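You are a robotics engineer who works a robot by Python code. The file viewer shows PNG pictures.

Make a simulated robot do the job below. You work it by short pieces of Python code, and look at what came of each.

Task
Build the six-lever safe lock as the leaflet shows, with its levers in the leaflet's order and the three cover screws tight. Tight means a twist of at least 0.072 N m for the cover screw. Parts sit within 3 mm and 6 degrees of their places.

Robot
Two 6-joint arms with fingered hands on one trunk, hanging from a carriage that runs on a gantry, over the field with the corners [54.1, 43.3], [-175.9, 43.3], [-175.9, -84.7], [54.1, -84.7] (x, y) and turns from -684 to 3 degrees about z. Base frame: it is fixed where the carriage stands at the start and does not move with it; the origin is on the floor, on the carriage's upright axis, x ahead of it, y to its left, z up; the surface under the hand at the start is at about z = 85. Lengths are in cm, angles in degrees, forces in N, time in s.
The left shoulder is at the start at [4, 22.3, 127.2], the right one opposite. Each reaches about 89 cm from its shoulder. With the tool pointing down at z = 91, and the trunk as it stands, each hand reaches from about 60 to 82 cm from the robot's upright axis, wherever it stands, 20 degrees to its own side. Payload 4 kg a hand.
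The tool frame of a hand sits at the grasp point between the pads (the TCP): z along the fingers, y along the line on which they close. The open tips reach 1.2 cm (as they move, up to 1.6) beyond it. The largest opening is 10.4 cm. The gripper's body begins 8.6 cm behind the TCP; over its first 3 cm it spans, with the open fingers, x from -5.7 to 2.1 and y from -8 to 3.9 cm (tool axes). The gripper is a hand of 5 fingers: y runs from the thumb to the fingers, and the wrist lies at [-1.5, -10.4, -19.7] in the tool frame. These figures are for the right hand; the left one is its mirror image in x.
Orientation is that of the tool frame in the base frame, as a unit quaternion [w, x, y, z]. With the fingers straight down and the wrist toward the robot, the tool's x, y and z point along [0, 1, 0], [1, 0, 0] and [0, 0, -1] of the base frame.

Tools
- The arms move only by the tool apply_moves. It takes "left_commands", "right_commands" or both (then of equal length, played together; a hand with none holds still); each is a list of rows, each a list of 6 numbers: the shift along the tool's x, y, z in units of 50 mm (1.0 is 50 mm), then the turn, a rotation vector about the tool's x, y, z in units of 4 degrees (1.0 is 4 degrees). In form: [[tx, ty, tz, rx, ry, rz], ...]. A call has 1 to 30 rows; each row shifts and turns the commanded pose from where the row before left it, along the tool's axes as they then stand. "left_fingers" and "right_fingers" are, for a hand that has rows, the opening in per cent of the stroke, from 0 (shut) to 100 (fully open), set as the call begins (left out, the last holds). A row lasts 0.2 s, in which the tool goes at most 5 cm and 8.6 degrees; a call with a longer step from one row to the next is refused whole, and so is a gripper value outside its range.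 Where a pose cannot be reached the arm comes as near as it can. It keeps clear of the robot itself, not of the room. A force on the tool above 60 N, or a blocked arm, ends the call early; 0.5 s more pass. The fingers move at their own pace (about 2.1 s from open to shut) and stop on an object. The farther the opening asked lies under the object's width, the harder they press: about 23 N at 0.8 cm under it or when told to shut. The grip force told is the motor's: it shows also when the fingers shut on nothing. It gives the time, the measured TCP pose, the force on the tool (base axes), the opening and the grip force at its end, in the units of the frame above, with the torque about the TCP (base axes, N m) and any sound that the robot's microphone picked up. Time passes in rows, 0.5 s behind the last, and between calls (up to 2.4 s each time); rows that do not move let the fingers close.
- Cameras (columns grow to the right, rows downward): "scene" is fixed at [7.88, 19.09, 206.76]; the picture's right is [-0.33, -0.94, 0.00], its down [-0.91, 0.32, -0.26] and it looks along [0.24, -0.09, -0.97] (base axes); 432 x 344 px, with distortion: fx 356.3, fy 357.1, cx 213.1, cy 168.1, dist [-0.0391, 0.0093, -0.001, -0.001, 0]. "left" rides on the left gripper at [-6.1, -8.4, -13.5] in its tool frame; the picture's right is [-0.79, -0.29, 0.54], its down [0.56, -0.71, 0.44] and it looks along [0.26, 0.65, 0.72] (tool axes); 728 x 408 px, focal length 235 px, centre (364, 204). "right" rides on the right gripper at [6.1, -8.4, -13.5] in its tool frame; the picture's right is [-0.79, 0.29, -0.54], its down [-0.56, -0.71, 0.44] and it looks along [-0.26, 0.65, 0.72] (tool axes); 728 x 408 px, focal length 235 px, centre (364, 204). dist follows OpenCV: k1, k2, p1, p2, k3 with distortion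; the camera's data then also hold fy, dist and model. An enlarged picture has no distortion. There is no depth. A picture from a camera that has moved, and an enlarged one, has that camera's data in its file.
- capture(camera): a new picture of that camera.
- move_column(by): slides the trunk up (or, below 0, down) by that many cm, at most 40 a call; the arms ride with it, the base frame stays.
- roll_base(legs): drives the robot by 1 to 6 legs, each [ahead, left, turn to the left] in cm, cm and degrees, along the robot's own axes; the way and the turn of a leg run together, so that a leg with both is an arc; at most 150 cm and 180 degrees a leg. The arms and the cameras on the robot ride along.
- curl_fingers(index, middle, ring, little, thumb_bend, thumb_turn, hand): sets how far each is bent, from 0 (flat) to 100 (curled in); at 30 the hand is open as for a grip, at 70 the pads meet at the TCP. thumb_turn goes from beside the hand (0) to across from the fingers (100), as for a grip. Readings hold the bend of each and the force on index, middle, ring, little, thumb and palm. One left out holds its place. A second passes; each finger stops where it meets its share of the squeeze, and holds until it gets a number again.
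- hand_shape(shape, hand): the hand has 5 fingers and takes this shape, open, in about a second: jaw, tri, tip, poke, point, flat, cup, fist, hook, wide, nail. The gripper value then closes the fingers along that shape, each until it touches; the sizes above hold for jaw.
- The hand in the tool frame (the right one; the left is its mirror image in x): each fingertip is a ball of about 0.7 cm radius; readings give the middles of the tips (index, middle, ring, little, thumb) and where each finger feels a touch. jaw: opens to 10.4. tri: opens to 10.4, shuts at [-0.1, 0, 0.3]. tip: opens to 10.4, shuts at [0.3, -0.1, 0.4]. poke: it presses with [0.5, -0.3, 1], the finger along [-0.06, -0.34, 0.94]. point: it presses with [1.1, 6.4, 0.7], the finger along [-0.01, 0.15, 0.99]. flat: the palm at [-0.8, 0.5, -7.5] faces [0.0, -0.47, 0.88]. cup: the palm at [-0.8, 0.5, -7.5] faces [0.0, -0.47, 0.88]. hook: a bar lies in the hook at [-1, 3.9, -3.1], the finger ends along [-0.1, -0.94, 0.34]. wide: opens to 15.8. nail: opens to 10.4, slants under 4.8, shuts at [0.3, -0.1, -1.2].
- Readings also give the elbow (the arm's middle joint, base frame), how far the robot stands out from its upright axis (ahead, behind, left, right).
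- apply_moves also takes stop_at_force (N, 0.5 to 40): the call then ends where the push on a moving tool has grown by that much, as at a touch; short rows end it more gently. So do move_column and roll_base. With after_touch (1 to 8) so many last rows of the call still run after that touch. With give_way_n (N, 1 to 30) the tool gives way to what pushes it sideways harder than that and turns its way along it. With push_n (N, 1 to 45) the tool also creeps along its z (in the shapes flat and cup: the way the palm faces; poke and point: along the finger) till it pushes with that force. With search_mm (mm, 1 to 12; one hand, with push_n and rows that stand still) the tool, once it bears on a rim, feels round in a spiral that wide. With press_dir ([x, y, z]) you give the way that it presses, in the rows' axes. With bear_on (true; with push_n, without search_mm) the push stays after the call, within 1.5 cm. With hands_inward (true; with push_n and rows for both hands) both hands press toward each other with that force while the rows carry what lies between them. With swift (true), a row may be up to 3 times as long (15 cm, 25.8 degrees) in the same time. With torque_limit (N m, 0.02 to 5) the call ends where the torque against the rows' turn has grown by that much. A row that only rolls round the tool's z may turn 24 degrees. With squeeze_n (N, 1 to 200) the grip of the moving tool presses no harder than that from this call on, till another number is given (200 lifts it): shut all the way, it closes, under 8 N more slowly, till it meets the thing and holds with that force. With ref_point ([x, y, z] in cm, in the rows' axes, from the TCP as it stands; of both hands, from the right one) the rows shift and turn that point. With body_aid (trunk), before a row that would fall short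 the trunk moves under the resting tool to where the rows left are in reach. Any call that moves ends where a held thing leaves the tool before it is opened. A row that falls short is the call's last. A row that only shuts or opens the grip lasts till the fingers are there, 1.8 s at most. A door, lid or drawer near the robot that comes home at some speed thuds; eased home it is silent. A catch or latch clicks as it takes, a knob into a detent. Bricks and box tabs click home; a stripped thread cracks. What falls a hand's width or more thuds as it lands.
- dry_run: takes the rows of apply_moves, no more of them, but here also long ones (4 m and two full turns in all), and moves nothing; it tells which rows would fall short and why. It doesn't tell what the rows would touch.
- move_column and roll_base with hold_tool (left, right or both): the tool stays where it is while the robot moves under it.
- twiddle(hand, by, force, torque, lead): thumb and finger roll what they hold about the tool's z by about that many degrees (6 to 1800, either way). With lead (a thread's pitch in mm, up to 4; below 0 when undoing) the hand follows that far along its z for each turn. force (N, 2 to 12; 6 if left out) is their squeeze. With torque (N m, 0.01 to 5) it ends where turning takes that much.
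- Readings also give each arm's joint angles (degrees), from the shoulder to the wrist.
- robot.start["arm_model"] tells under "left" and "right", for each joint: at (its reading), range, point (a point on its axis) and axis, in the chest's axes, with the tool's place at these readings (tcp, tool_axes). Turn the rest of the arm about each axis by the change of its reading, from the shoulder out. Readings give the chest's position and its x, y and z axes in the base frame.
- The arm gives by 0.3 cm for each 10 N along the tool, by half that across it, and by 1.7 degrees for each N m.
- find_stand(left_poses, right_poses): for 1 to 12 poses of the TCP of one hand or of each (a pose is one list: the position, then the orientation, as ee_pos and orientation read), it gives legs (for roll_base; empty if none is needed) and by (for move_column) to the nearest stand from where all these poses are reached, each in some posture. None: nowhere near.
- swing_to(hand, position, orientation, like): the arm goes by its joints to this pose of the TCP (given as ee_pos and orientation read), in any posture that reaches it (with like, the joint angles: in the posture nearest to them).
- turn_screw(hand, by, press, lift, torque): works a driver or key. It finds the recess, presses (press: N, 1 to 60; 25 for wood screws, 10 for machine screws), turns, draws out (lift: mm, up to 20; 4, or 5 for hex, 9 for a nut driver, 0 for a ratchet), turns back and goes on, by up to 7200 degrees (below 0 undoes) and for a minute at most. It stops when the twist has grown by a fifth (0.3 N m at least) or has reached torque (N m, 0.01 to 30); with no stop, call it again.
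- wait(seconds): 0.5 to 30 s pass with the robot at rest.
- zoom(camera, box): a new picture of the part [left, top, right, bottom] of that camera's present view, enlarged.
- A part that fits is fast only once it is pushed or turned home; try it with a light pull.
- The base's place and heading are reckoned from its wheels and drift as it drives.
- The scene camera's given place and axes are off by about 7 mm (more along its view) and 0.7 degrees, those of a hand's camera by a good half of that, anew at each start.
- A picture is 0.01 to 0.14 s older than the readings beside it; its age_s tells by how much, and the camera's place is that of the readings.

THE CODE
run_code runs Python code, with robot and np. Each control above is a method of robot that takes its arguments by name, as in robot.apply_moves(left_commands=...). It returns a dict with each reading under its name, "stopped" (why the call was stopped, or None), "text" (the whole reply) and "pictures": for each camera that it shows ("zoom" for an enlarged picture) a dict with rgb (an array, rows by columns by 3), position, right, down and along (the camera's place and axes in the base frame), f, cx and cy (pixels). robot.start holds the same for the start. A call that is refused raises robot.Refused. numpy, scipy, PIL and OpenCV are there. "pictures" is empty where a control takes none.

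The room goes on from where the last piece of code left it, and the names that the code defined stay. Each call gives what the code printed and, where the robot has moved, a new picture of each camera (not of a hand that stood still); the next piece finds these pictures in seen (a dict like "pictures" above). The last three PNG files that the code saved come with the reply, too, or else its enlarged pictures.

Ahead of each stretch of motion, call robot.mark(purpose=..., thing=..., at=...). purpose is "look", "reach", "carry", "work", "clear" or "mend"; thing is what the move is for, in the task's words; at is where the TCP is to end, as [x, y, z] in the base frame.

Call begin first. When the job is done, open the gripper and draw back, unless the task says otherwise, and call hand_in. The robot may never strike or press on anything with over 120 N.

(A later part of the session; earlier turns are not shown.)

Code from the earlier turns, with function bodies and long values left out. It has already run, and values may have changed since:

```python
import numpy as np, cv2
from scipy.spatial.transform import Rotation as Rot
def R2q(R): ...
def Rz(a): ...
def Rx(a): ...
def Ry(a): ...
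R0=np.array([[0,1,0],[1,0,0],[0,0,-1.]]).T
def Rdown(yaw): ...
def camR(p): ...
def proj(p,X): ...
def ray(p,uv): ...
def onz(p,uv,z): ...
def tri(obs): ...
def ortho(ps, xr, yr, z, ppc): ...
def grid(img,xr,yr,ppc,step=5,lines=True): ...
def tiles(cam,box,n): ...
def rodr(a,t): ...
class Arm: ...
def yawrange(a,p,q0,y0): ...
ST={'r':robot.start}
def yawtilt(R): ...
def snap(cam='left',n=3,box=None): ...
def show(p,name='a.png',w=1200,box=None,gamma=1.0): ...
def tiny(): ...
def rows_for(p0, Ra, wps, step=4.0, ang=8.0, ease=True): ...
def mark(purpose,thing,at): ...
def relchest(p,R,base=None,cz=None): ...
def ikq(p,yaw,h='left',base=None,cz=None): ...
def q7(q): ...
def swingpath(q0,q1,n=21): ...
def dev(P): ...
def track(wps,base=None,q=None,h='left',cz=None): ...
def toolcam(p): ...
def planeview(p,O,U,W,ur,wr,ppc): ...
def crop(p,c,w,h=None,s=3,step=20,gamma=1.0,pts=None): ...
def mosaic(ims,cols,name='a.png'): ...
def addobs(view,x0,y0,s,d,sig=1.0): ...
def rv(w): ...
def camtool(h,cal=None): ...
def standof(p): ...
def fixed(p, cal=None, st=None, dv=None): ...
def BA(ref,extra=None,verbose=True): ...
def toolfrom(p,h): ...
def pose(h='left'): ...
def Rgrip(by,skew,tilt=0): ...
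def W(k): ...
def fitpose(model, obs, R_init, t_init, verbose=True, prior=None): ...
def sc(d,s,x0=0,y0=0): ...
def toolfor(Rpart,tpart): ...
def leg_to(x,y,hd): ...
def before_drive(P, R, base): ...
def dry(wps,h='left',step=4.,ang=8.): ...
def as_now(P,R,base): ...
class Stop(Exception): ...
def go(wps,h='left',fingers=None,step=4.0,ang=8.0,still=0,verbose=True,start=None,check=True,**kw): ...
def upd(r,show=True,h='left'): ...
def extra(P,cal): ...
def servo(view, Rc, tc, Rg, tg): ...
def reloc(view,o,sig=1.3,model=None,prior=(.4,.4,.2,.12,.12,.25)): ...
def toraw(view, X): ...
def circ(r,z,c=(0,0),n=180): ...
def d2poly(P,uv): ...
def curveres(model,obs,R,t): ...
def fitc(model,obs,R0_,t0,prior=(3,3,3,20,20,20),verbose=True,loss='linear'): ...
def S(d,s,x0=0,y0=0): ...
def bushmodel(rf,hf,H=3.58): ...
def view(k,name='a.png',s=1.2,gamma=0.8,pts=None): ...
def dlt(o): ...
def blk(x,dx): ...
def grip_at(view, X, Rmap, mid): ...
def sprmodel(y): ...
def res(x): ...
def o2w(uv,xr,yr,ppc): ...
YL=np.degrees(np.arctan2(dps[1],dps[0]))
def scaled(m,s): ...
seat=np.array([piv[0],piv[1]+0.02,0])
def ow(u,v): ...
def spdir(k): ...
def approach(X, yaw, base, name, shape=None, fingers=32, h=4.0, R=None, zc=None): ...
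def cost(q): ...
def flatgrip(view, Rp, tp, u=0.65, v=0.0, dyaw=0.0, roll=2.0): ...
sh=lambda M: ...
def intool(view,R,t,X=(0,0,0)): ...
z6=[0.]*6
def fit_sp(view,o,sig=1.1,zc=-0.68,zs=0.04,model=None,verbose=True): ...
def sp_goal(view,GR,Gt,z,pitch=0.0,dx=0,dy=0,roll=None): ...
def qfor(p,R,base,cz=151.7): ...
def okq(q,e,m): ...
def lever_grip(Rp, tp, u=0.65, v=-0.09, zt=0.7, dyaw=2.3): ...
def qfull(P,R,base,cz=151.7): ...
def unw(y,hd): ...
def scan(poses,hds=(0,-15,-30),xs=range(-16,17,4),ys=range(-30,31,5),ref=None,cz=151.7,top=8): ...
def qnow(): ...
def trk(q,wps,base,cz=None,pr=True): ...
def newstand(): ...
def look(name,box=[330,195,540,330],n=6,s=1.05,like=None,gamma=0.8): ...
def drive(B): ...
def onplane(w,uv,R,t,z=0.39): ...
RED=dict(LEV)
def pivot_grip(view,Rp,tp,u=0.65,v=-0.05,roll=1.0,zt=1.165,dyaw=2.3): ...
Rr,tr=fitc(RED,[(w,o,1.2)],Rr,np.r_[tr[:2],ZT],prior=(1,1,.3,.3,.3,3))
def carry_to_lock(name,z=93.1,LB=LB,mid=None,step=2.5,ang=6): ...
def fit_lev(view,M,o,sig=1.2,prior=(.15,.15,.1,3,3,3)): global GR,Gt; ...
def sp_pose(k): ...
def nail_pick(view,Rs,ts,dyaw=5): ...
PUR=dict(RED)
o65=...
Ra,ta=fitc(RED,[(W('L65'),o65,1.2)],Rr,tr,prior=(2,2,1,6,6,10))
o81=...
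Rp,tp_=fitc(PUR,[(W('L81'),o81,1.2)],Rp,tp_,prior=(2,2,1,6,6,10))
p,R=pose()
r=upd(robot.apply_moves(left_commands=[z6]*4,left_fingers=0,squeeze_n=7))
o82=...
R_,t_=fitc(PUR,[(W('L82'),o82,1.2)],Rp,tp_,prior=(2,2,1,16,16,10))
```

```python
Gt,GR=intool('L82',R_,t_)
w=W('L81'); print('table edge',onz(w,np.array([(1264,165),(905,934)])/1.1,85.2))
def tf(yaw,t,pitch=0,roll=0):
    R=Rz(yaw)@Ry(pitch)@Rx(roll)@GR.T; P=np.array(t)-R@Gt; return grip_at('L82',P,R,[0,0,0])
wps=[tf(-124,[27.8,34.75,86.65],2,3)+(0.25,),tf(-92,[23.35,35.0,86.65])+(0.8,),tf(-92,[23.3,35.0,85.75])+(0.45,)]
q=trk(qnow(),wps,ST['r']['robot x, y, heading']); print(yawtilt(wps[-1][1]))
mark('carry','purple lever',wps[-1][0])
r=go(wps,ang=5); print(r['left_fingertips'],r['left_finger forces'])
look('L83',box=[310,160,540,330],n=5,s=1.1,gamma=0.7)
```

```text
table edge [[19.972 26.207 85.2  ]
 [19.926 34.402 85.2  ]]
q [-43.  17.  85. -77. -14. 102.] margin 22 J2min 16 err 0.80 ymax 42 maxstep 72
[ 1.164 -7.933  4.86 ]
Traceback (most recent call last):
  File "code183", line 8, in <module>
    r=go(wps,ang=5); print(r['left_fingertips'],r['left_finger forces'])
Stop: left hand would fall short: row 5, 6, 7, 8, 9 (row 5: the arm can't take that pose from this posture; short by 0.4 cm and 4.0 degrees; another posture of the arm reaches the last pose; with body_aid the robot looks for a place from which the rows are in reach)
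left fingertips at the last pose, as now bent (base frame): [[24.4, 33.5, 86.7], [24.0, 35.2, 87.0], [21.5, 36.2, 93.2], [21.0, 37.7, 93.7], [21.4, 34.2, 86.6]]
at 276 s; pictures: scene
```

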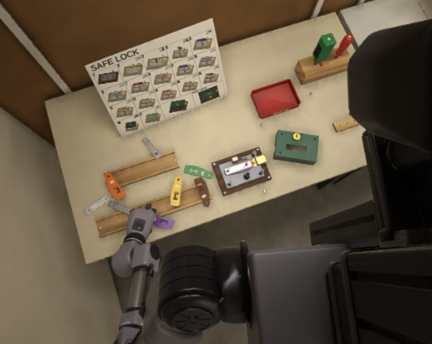

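```python
def tf2(R,t):
    P=np.array(t)-R@Gt; return grip_at('L82',P,R,[0,0,0])
def Rh(yaw,pitch,roll): return Rz(yaw)@Ry(pitch)@Rx(roll)@R0
b=ST['r']['robot x, y, heading']
wps=[tf2(Rh(-33,-8,5),[27.8,34.75,86.75])+(0.25,),tf2(Rh(-24,-3,2),[26.3,34.8,86.8])+(0.7,),tf2(Rh(1,0,0),[23.35,35.0,86.8])+(0.8,),tf2(Rh(1,0,0),[23.3,35.0,85.8])+(0.45,)]
q=qnow()
for wv in wps:
    q=trk(q,[wv],b)
    R_h=wv[1]; print('   lowest',min((R_h@(GR@np.array(X)+Gt)+wv[0])[2] for X in [(-.6,1.2,0),(-1.2,.6,0),(3,1.3,0),(0,-1.3,0)]).round(2))
print(dry(wps,ang=4))
```

```text
q [-40.  26. 100.  43. -15. -32.] margin 26 J2min 26 err 0.00 ymax 43 maxstep 13
   lowest 86.74
q [-41.  22. 101.  23. -19.  -7.] margin 25 J2min 22 err 0.00 ymax 42 maxstep 13
   lowest 86.67
q [-43.  15.  98. -18. -22.  44.] margin 23 J2min 15 err 0.00 ymax 40 maxstep 14
   lowest 86.59
q [-42.  14.  96. -19. -21.  44.] margin 24 J2min 14 err 0.00 ymax 37 maxstep 3
   lowest 85.59
{'stopped': None, 'text': 'every row is in reach\nleft fingertips at the last pose, as now bent (base frame): [[24.5, 33.5, 86.7], [24.2, 35.2, 86.9], [22.6, 36.9, 93.2], [22.1, 38.4, 93.7], [21.5, 34.3, 86.9]]', 'every row is in reach': '', 'left fingertips at the last pose, as now bent (base frame)': [[24.5, 33.5, 86.7], [24.2, 35.2, 86.9], [22.6, 36.9, 93.2], [22.1, 38.4, 93.7], [21.5, 34.3, 86.9]], 'pictures': {}}
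at 276 s; pictures: scene
```

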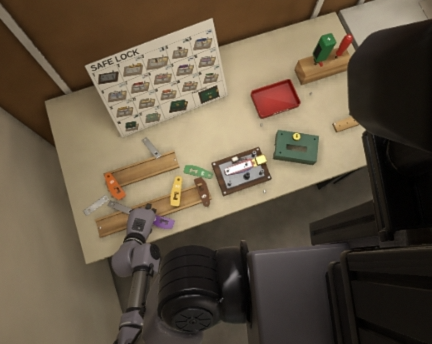

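```python
r=go(wps,ang=4); print(r['left_fingertips'],r['left_finger forces'])
look('L83',box=[310,160,540,330],n=5,s=1.1,gamma=0.7)
```

```text
t=279.7 stop=None pos=[23.25, 34.32, 87.13] ypr=[1.3 0.1 0.4] F=[0.0, -0.7, 0.2] open=1.16 grip=7.0
  | left_touch: [[-0.96, 1.21, 1.17], [1.35, 0.51, 0.98], -, -, [-0.36, -1.58, 1.14]]
  | stops so far: 1
[[-0.64, 1.15, 0.42], [0.98, 0.75, 0.22], [2.74, -0.46, -6.53], [4.32, -0.7, -7.11], [0.0, -1.42, 0.2]] [3.2, 0.3, 0.0, 0.0, 3.4, 0.0]
at 280 s; pictures: scene, left, a.png
```

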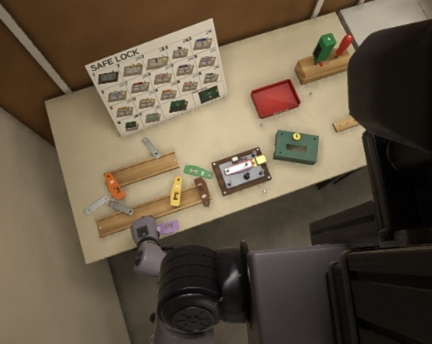

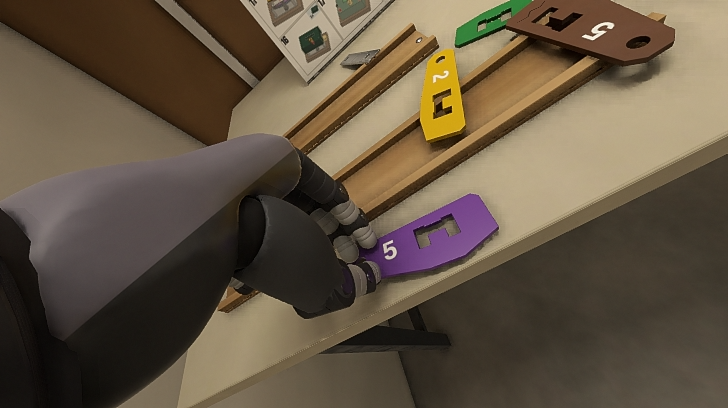

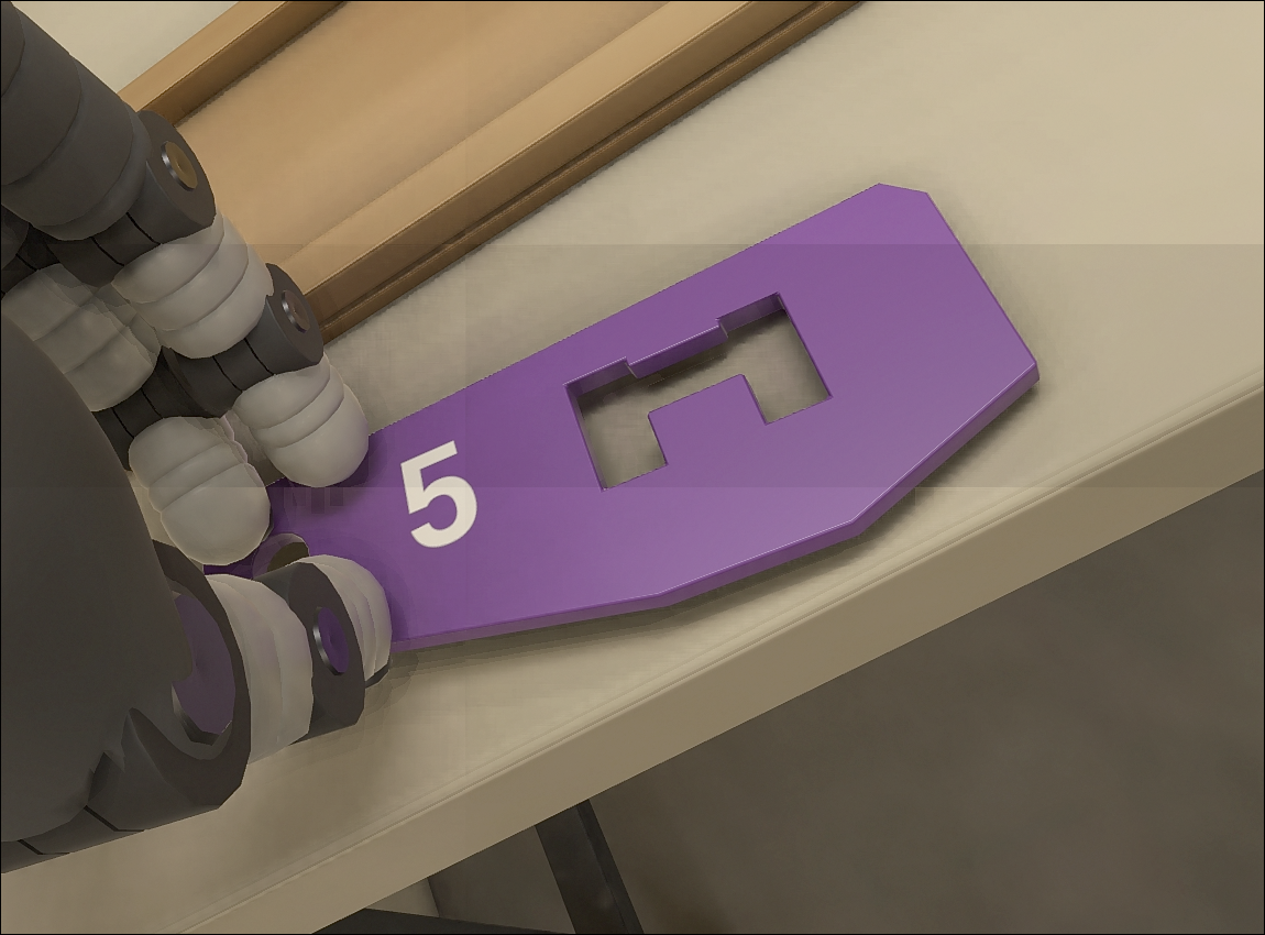

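```python
o83=S(dict(t1=(879,183),t2=(927,193),t3=(1035,362),g2=(779,292),g1=(832,397),g3=(603,490),g4=(563,385),b2=(853,521),edge=[(372,434),(600,322)]),1.1)
w=W('L83'); R_,t_=fitc(PUR,[(w,o83,1.2)],w['tR']@GR,w['tp']+w['tR']@Gt,prior=(.5,.5,.5,10,10,10))
print([intool('L83',R_,t_,X)[0].round(2).tolist() for X in [(0,0,0),(.7,-1.35,0),(1.45,1.27,0),(-.3,1.2,0)]])
p,R=pose()
r=go([(p+[0,0,-0.45],R,0.45),(p+[0,0,-1.2],R,0.2)],stop_at_force=2.5); print(r['left_fingertips'],r['left_finger forces'])
r=upd(robot.apply_moves(left_commands=[z6]*2,left_fingers=27)); print(r['left_fingertips'],r['left_finger forces'])
look('L84',box=[310,160,540,330],n=5,s=1.1,gamma=0.7)
```

```text
t [23.354 35.061 85.943] ypr [-95.801   3.876  -2.37 ] rms 0.65 max 1.8 sd [0.03 0.01 0.07 0.43 0.56 0.18]
[[0.72, 0.07, 1.16], [0.19, -1.36, 1.15], [-0.87, 1.15, 1.3], [0.88, 1.29, 1.19]]
t=281.1 stop=stopped in row 4 (left hand): the force on the tool changed by as much as was asked; the commanded pose now lies on the row's line, as far along as the tool got pos=[23.24, 34.32, 86.59] ypr=[ 1.3 -0.   0.3] F=[0.3, 1.0, -0.5] open=1.17 grip=7.0
  | left_touch: [[-0.83, 1.18, 1.07], -, -, -, [-0.37, -1.74, 1.15]]
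  | stops so far: 1
  | stopped in row 4 (left hand): the force on the tool changed by as much as was asked; the commanded pose now lies on the row's line, as far along as the tool got
[[-0.64, 1.15, 0.42], [0.98, 0.75, 0.22], [2.74, -0.46, -6.53], [4.32, -0.7, -7.11], [0.0, -1.42, 0.2]] [4.5, 0.1, 0.1, 0.0, 3.3, 0.0]
t=282.2 stop=None pos=[23.19, 34.22, 86.52] ypr=[1.3 0.2 0.3] F=[-0.09, 0.15, 0.24] open=2.89 grip=0.1
  | stops so far: 1
[[-0.69, 2.08, 0.31], [1.02, 2.13, 0.41], [2.51, -0.68, -5.51], [4.19, -1.05, -6.21], [0.06, -2.21, 0.33]] [0.0, 0.0, 0.0, 0.0, 0.0, 0.0]
at 282 s; pictures: scene, left, a.png
```

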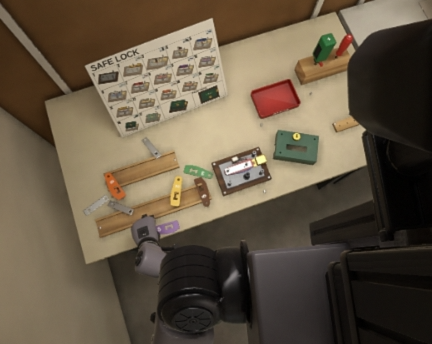

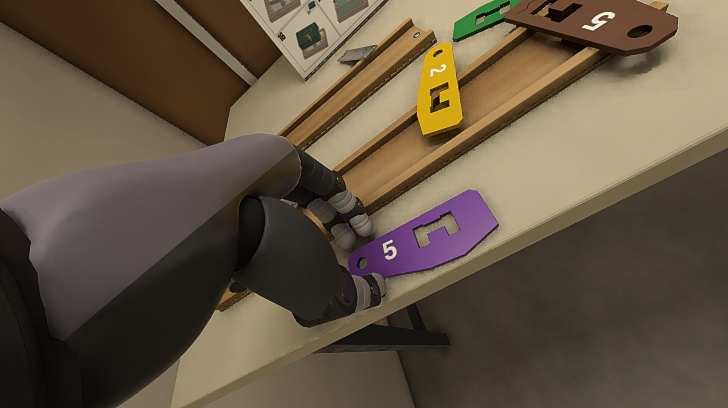

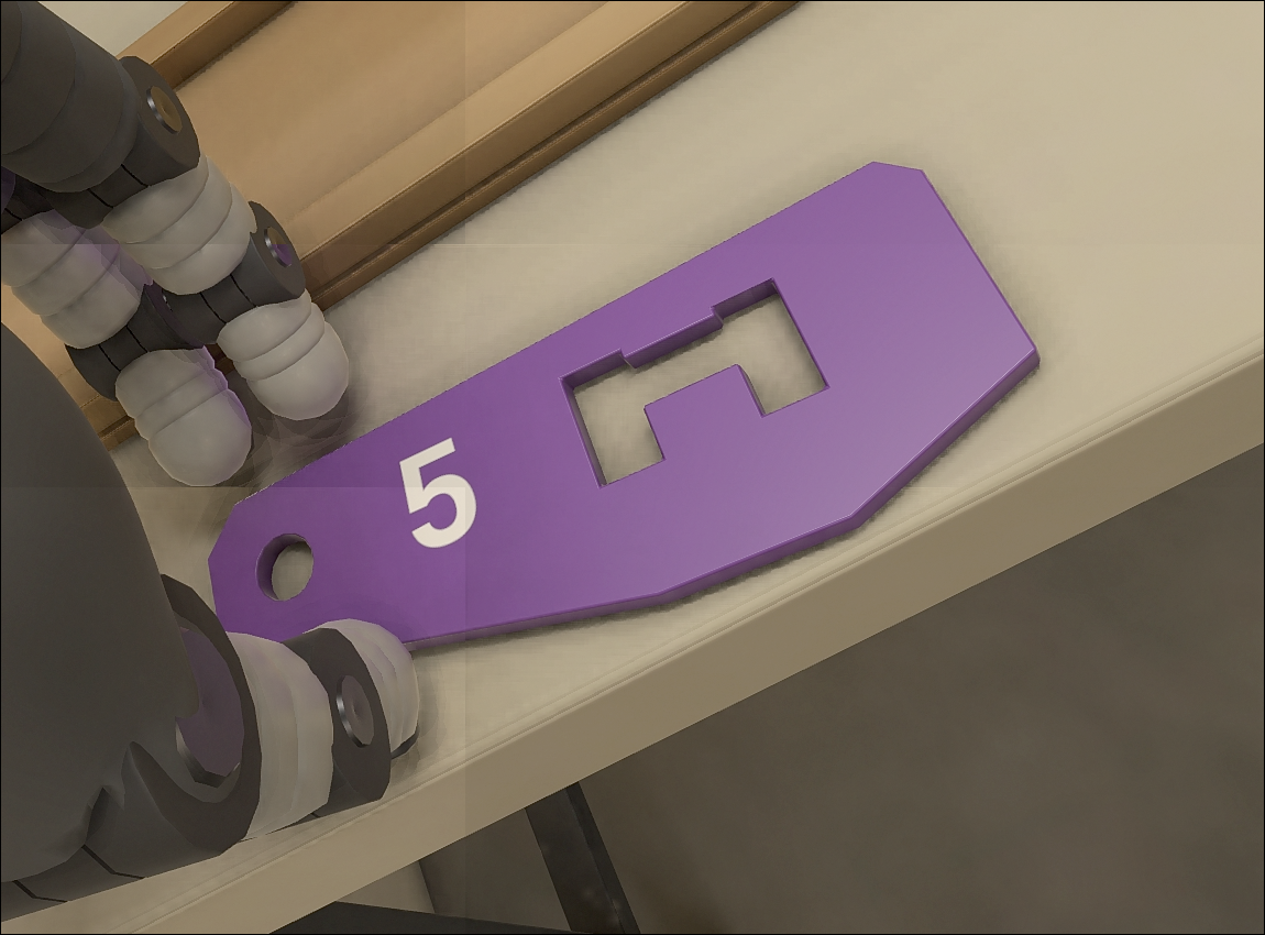

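```python
o84=S(dict(c=(285,567),p3=(208,560),p4=(233,505),t1=(873,162),t2=(922,170),t3=(1035,350),g2=(774,279),g1=(830,387),g3=(602,487),g4=(559,379),b2=(852,516)),1.1)
w=W('L84'); R_,t_=fitc(PUR,[(w,o84,1.2)],Rz(-95.5),np.array([23.35,35,85.3]),prior=(.5,.5,.5,.3,.3,10))
print(intool('L84',R_,t_)[0])
def table_pick(view,R_,t_,u=0.68,v=-0.03,name='lever',roll=1.0,flat=True,lift=1.6):
    Rq=Rz(Rot.from_matrix(R_).as_euler('ZYX',degrees=True)[0]) if flat else R_
    Pg,Rg=pivot_grip(view,Rq,t_,u=u,v=v,roll=roll,zt=1.0); print('Pg',Pg)
    p,R=pose(); up=-Rg[:,2]; h=(p-Pg)@up
    wps=([(Pg+up*0.5,Rg,0.6)] if h>0.7 else [(Pg+up*max(h,0.1),Rg,0.2)])+[(Pg-up*0.5,Rg,0.2)]
    r=go(wps,ang=3,stop_at_force=3); print(r['left_finger forces'])
    if not r['stopped']: raise Stop('no touch')
    r=upd(robot.apply_moves(left_commands=[z6]*3,push_n=4),False); print(r['left_finger forces'])
    r=upd(robot.apply_moves(left_commands=[z6]*8,left_fingers=0,squeeze_n=11,push_n=4)); print(r['left_fingertips'],r['left_finger forces'])
    f=r['left_finger forces']
    if min(f[0],f[1],f[4])<0.8: raise Stop('a finger is not bearing')
    p,R=pose(); mark('carry',name,[33.7,3.5,92])
    r=go([(p+[0,0,0.4],R,0.2),(p+[0,0,lift],R,0.7)],still=1); print(r['left_fingertips'],r['left_finger forces'])
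mark('reach','purple lever',pose()[0])
try: table_pick('L84',R_,t_,name='purple lever')
finally: look('L85',box=[310,160,540,330],n=5,s=1.1,gamma=0.7)
```

```text
t [23.284 34.902 85.216] ypr [-95.932   0.347   0.281] rms 0.82 max 1.6 sd [0.01 0.   0.02 0.19 0.27 0.11]
[0.676 0.059 1.227]
Pg [23.201 34.228 86.215]
t=283.6 stop=stopped in row 5 (left hand): the force on the tool changed by as much as was asked; the commanded pose now lies on the row's line, as far along as the tool got pos=[23.22, 34.23, 86.47] ypr=[-3.8  1.  -0.5] F=[-0.3, -0.4, 0.3] open=2.89 grip=0.1
  | left_touch: [-, [1.02, 3.64, 0.2], -, -, -]
  | stops so far: 1
  | stopped in row 5 (left hand): the force on the tool changed by as much as was asked; the commanded pose now lies on the row's line, as far along as the tool got
[0.0, 1.3, 0.1, 0.0, 0.0, 0.0]
[0.1, 5.0, 0.0, 0.1, 0.0, 0.0]
t=287.3 stop=None pos=[23.16, 34.2, 86.49] ypr=[-3.6  1.  -0.4] F=[-0.11, -0.07, 4.92] open=0.76 grip=11.0
  | left_touch: [[-0.89, 1.21, 1.12], -, -, -, [-0.14, -1.52, 1.18]]
  | stops so far: 1
[[-0.53, 1.2, 0.53], [1.04, 0.9, 0.03], [2.73, -0.59, -6.39], [4.26, -0.91, -6.88], [0.06, -1.2, 0.36]] [12.3, 0.0, 0.1, 0.1, 9.6, 0.1]
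Traceback (most recent call last):
  File "code187", line 18, in <module>
    try: table_pick('L84',R_,t_,name='purple lever')
         ~~~~~~~~~~^^^^^^^^^^^^^^^^^^^^^^^^^^^^^^^^^
  File "code187", line 14, in table_pick
    if min(f[0],f[1],f[4])<0.8: raise Stop('a finger is not bearing')
                                ^^^^^^^^^^^^^^^^^^^^^^^^^^^^^^^^^^^^^
Stop: a finger is not bearing
at 287 s; pictures: scene, left, a.png
```

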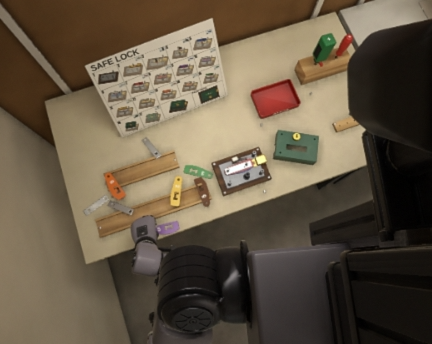

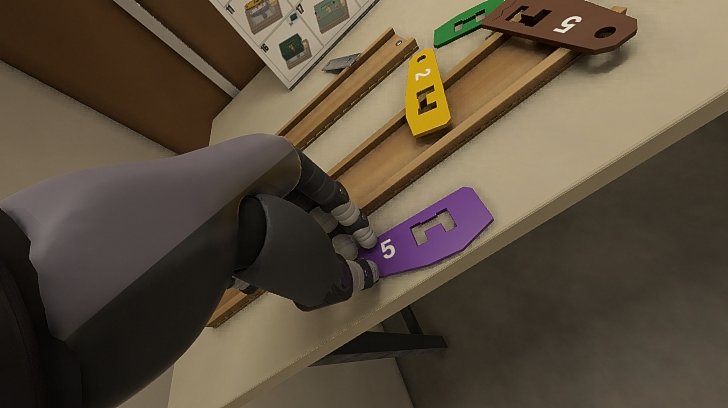

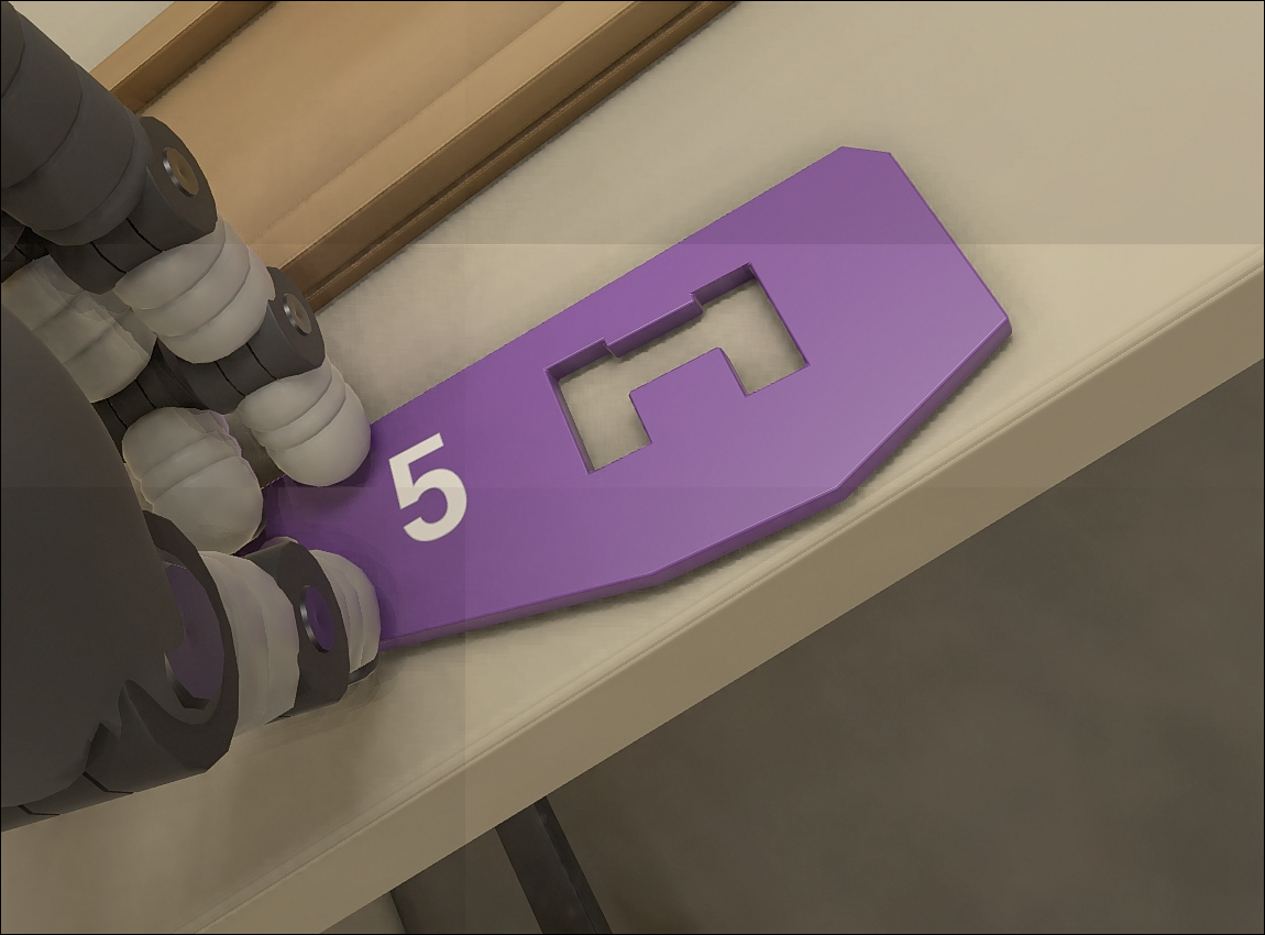

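```python
p,R=pose(); mark('mend','purple lever',p+[-0.6,0,0])
r=go([(p+[-0.2,0,0.2],Rz(1.5)@R,0.3),(p+[-0.6,0,0.12],Rz(4)@R,0.3)],ang=2); print(r['left_finger forces'])
r=upd(robot.apply_moves(left_commands=[z6]*2,left_fingers=27)); print(r['left_fingertips'],r['left_finger forces'])
look('L86',box=[310,160,540,330],n=5,s=1.1,gamma=0.7)
```

```text
t=288.2 stop=None pos=[22.48, 34.27, 86.58] ypr=[ 0.3  0.7 -0.6] F=[0.5, 0.7, 1.9] open=0.83 grip=6.1
  | left_touch: [[-0.91, 1.24, 1.16], -, -, -, [-0.16, -1.5, 1.22]]
  | stops so far: 1
[7.1, 0.0, 0.0, 0.1, 5.2, 0.0]
t=289.4 stop=None pos=[22.56, 34.22, 86.43] ypr=[ 0.2  0.8 -0.6] F=[-0.08, -0.14, 0.87] open=2.89 grip=0.1
  | stops so far: 1
[[-0.73, 2.1, 0.38], [1.0, 2.15, 0.44], [2.57, -0.6, -5.49], [4.14, -0.9, -6.18], [0.0, -2.15, 0.34]] [0.0, 0.1, 0.1, 0.1, 0.0, 0.0]
at 289 s; pictures: scene, left, a.png
```

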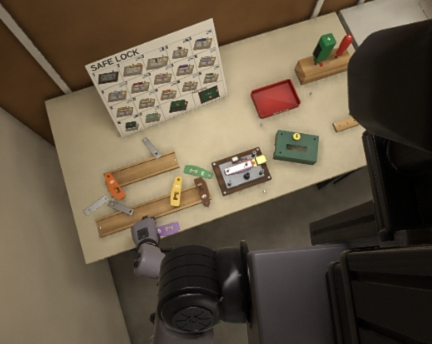

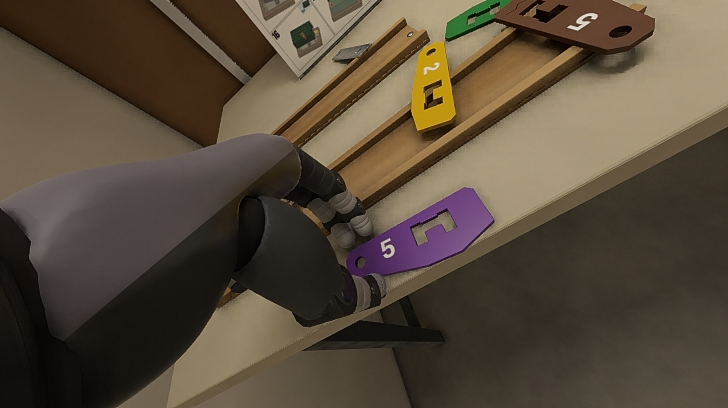

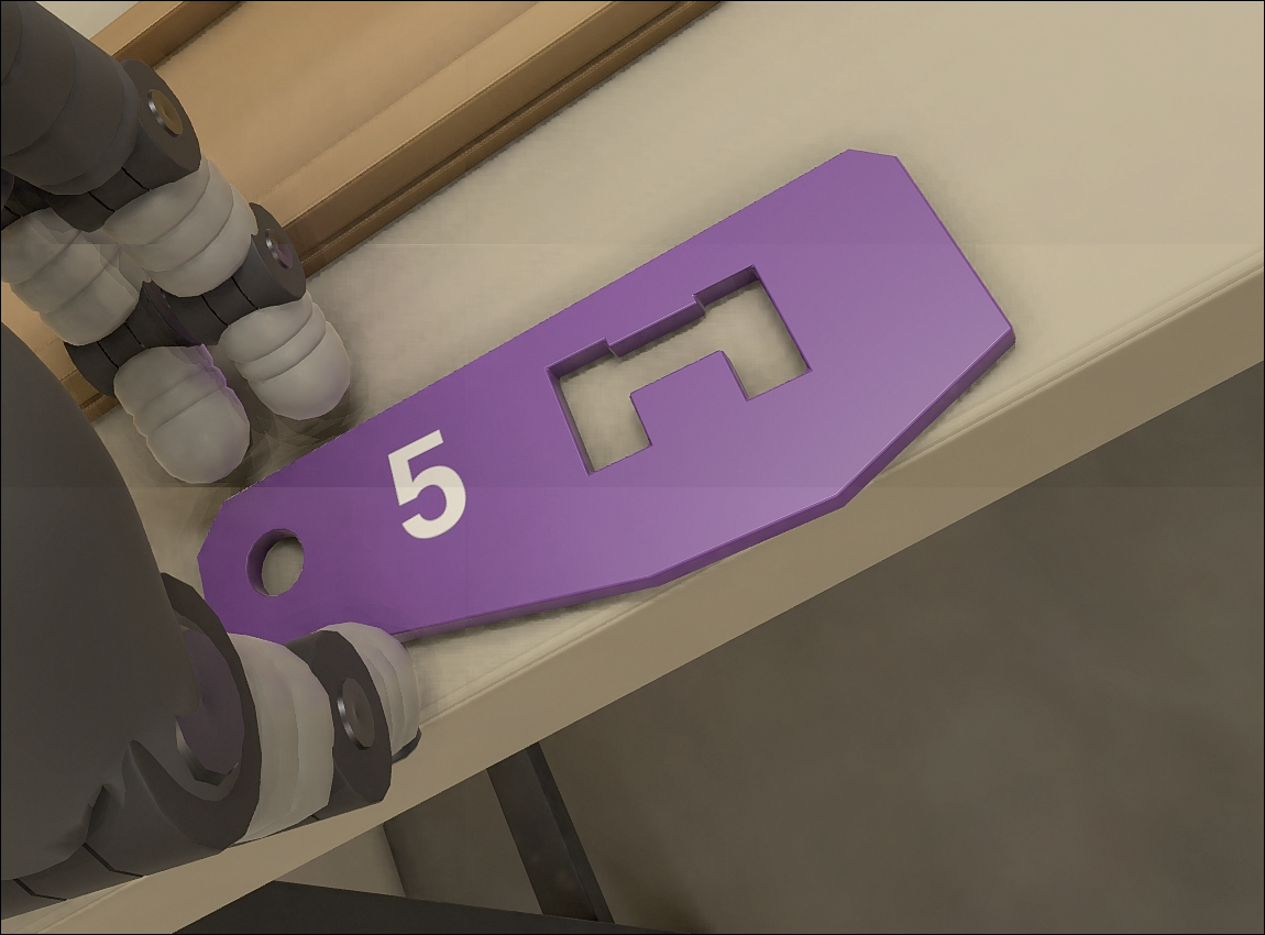

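```python
o86=S(dict(c=(275,562),p3=(197,557),p4=(223,501),t1=(850,149),t2=(897,157),t3=(1011,324),g2=(755,265),g1=(812,372),g3=(590,474),g4=(547,368),b2=(837,496)),1.1)
w=W('L86'); R_,t_=fitc(PUR,[(w,o86,1.2)],Rz(-92),np.array([22.7,35,85.3]),prior=(.5,.5,.5,.3,.3,10))
print(intool('L86',R_,t_)[0])
try: table_pick('L86',R_,t_,name='purple lever')
finally: look('L87',box=[310,160,540,330],n=5,s=1.1,gamma=0.7)
```

```text
t [22.673 35.112 85.31 ] ypr [-95.179   0.199   0.092] rms 0.82 max 2.1 sd [0.01 0.   0.02 0.19 0.27 0.11]
[0.767 0.181 1.182]
Pg [22.599 34.437 86.31 ]
t=291.1 stop=stopped in row 6 (left hand): the force on the tool changed by as much as was asked; the commanded pose now lies on the row's line, as far along as the tool got pos=[22.8, 34.32, 86.26] ypr=[-2.9  1.  -0. ] F=[-0.7, 0.0, 0.2] open=2.92 grip=0.0
  | left_touch: [[-1.12, 2.11, 1.27], -, -, -, -]
  | stops so far: 1
  | stopped in row 6 (left hand): the force on the tool changed by as much as was asked; the commanded pose now lies on the row's line, as far along as the tool got
[0.4, 0.3, 0.0, 0.0, 0.0, 0.0]
[2.2, 2.4, 0.0, 0.1, 0.1, 0.0]
t=294.6 stop=None pos=[22.74, 34.28, 86.41] ypr=[-2.9  0.9  0.1] F=[0.47, 0.1, 4.79] open=1.51 grip=11.1
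  | left_touch: [[-0.9, 1.07, 0.99], [0.73, 1.18, 0.98], -, -, [-0.45, -1.61, 1.11]]
  | stops so far: 1
[[-0.69, 1.18, 0.29], [1.0, 1.3, 0.25], [2.66, -0.52, -6.42], [4.22, -0.83, -6.99], [0.09, -1.31, 0.22]] [3.5, 5.4, 0.1, 0.0, 7.1, 0.0]
t=295.9 stop=None pos=[22.73, 34.36, 87.76] ypr=[-2.8  1.1  0.1] F=[-0.2, -0.8, -0.9] open=1.55 grip=7.7
  | left_touch: [[-1.0, 1.23, 1.09], [0.67, 1.16, 1.14], -, -, [-0.09, -1.51, 1.14]]
  | stops so far: 1
[[-0.69, 1.18, 0.29], [1.05, 1.32, 0.38], [2.72, -0.39, -6.62], [4.31, -0.73, -7.13], [0.03, -1.33, 0.23]] [1.3, 3.3, 0.0, 0.0, 4.4, 0.0]
at 296 s; pictures: scene, left, a.png
```

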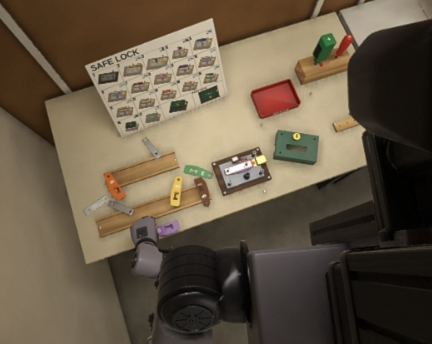

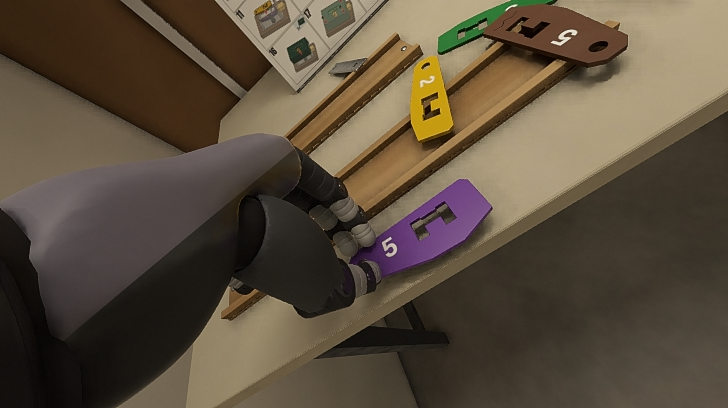

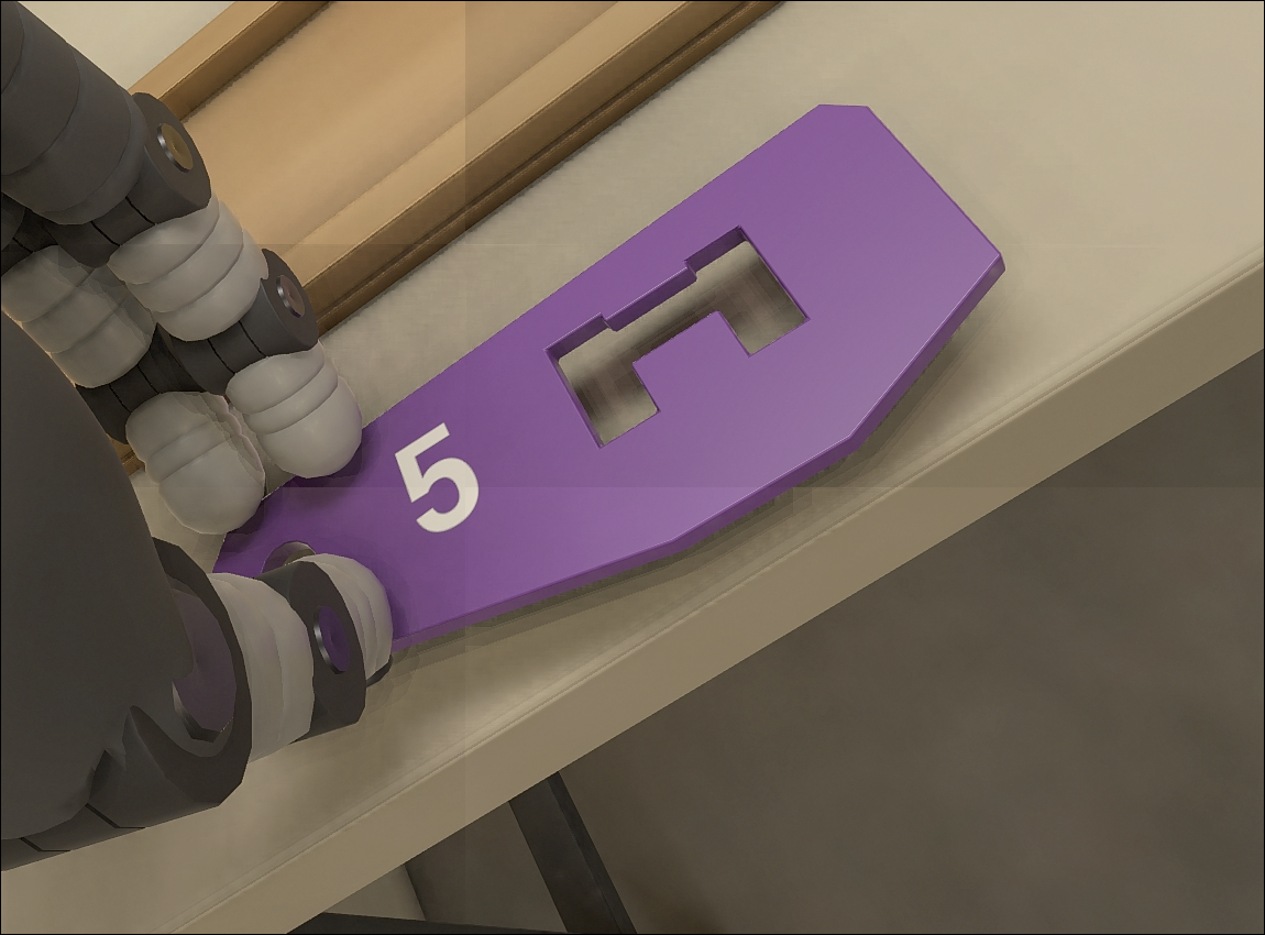

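```python
o87=S(dict(t1=(820,104),t2=(867,106),t3=(1001,254),g2=(741,227),g1=(810,320),g3=(602,447),g4=(545,350),b2=(851,437),edge=[(365,427),(600,262)]),1.1)
R_,t_=fit_lev('L87',PUR,o87,prior=(.5,.5,.3,10,10,10))
carry_to_lock('purple lever',z=92.9,step=2.0)
look('L88',box=[320,160,560,385],n=5,s=1.0)
```

```text
t [22.682 34.888 86.669] ypr [-91.889   0.503   0.476] rms 0.63 max 1.6 sd [0.04 0.01 0.07 0.44 0.57 0.19]
in tool [ 0.58 -0.13  1.15] [-89.    0.3   1.5]
q [-33.  13. 111.  -4. -44.  27.] margin 21 J2min 13 err 0.00 ymax 39 maxstep 4
t=298.0 stop=None pos=[31.39, 29.8, 94.1] ypr=[-1.   1.6 -0.3] F=[0.9, -0.3, -0.3] open=1.55 grip=7.6
  | left_touch: [[-1.12, 1.18, 1.04], [0.74, 1.15, 1.19], -, -, [0.06, -1.53, 1.14]]
  | stops so far: 1
[1.2, 3.1, 0.0, 0.0, 4.2, 0.0]
t=300.1 stop=None pos=[33.53, 3.4, 94.02] ypr=[-1.   1.4 -0.4] F=[-1.4, 0.4, 0.4] open=1.55 grip=7.8
  | left_touch: [[-1.17, 1.23, 1.05], [0.67, 1.16, 1.11], -, -, [-0.04, -1.42, 1.09]]
  | stops so far: 1
base [-2.85, -23.39, -15.1]
[[-0.69, 1.18, 0.29], [1.05, 1.32, 0.38], [2.72, -0.39, -6.62], [4.31, -0.73, -7.13], [0.03, -1.33, 0.23]] [1.3, 3.2, 0.1, 0.0, 4.3, 0.1]
at 300 s; pictures: scene, right, left, a.png
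```

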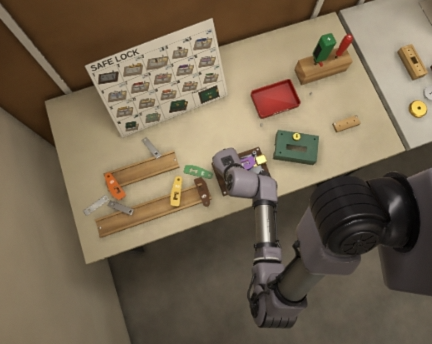

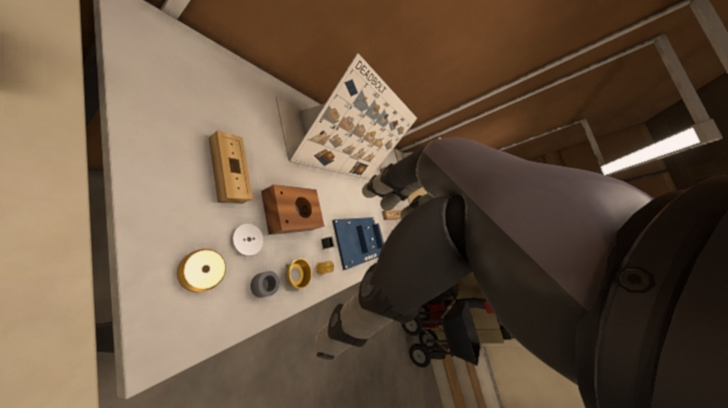

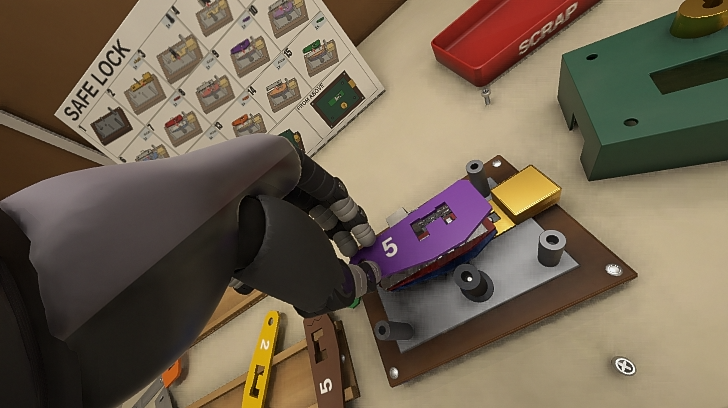

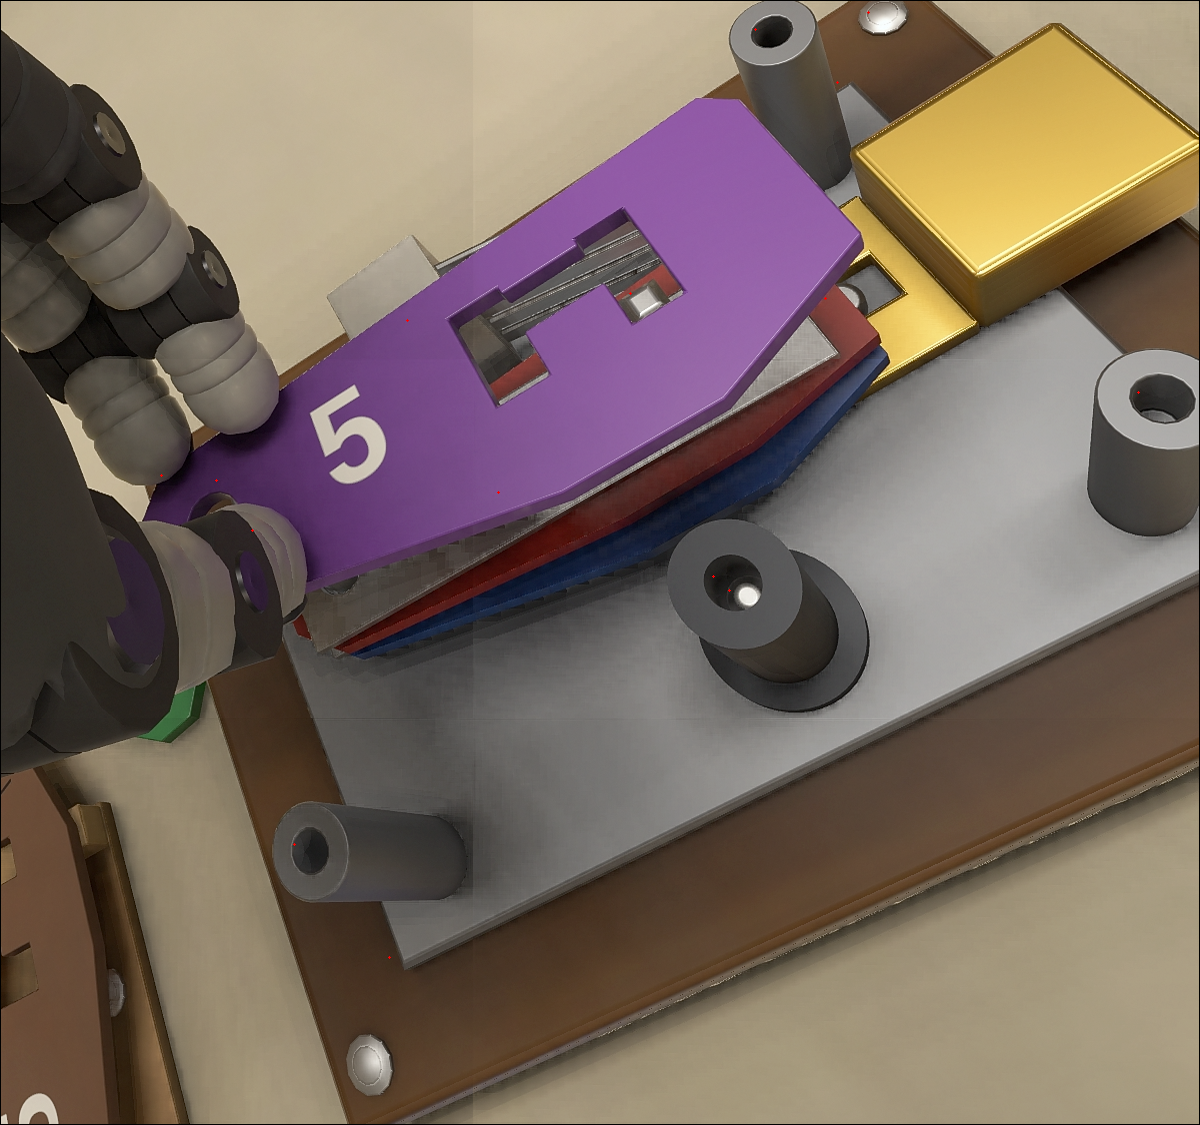

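```python
reloc('L88',dict(bushtop=(734,584),PL=(310,851),PF=(772,31),PN=(1162,399),cNL=(407,963),wNL=(369,1064),wFR=(883,17),cFR=(851,86)))
print('stump',onz(W('L88'),(645,297),91.78))
oPl=dict(t1=(698,98),t2=(741,99),t3=(861,234),g2=(624,207),g1=(685,293),g3=(497,406),g4=(447,319),b2=(724,398),edge=[(285,387),(560,194)])
R_,t_=fit_lev('L88',PUR,oPl)
Pn,Rn=servo('L88',R_,t_,Rz(YL+0.1),np.r_[seat[:2],92.15]); print(Pn-pose()[0],yawtilt(Rn))
r=go([(Pn,Rn,0.45)],still=1)
look('L89',box=[320,150,560,375],n=5,s=1.0,like='L88')
```

```text
reloc L88 [0.138 0.153 0.119 0.03  0.041 0.019] px [1.7 1.7 2.2 0.2 2.2 1.9 1.6 1. ]
stump [[33.753 -2.591 91.78 ]]
t [33.529  4.14  93.041] ypr [-90.474   0.203  -0.641] rms 0.65 max 1.2 sd [0.03 0.01 0.06 0.38 0.54 0.19]
in tool [ 0.58 -0.1   1.16] [-89.3   0.5   0.8]
[ 0.172  0.002 -0.887] [-0.553  0.746 -0.513]
t=301.0 stop=None pos=[33.54, 3.27, 93.17] ypr=[-0.4  1.2 -0.4] F=[-0.5, 0.2, 0.1] open=1.55 grip=8.0
  | left_touch: [[-1.16, 1.21, 1.14], [0.69, 1.07, 1.1], -, -, [0.05, -1.56, 1.14]]
  | stops so far: 1
at 301 s; pictures: scene, left, a.png
```

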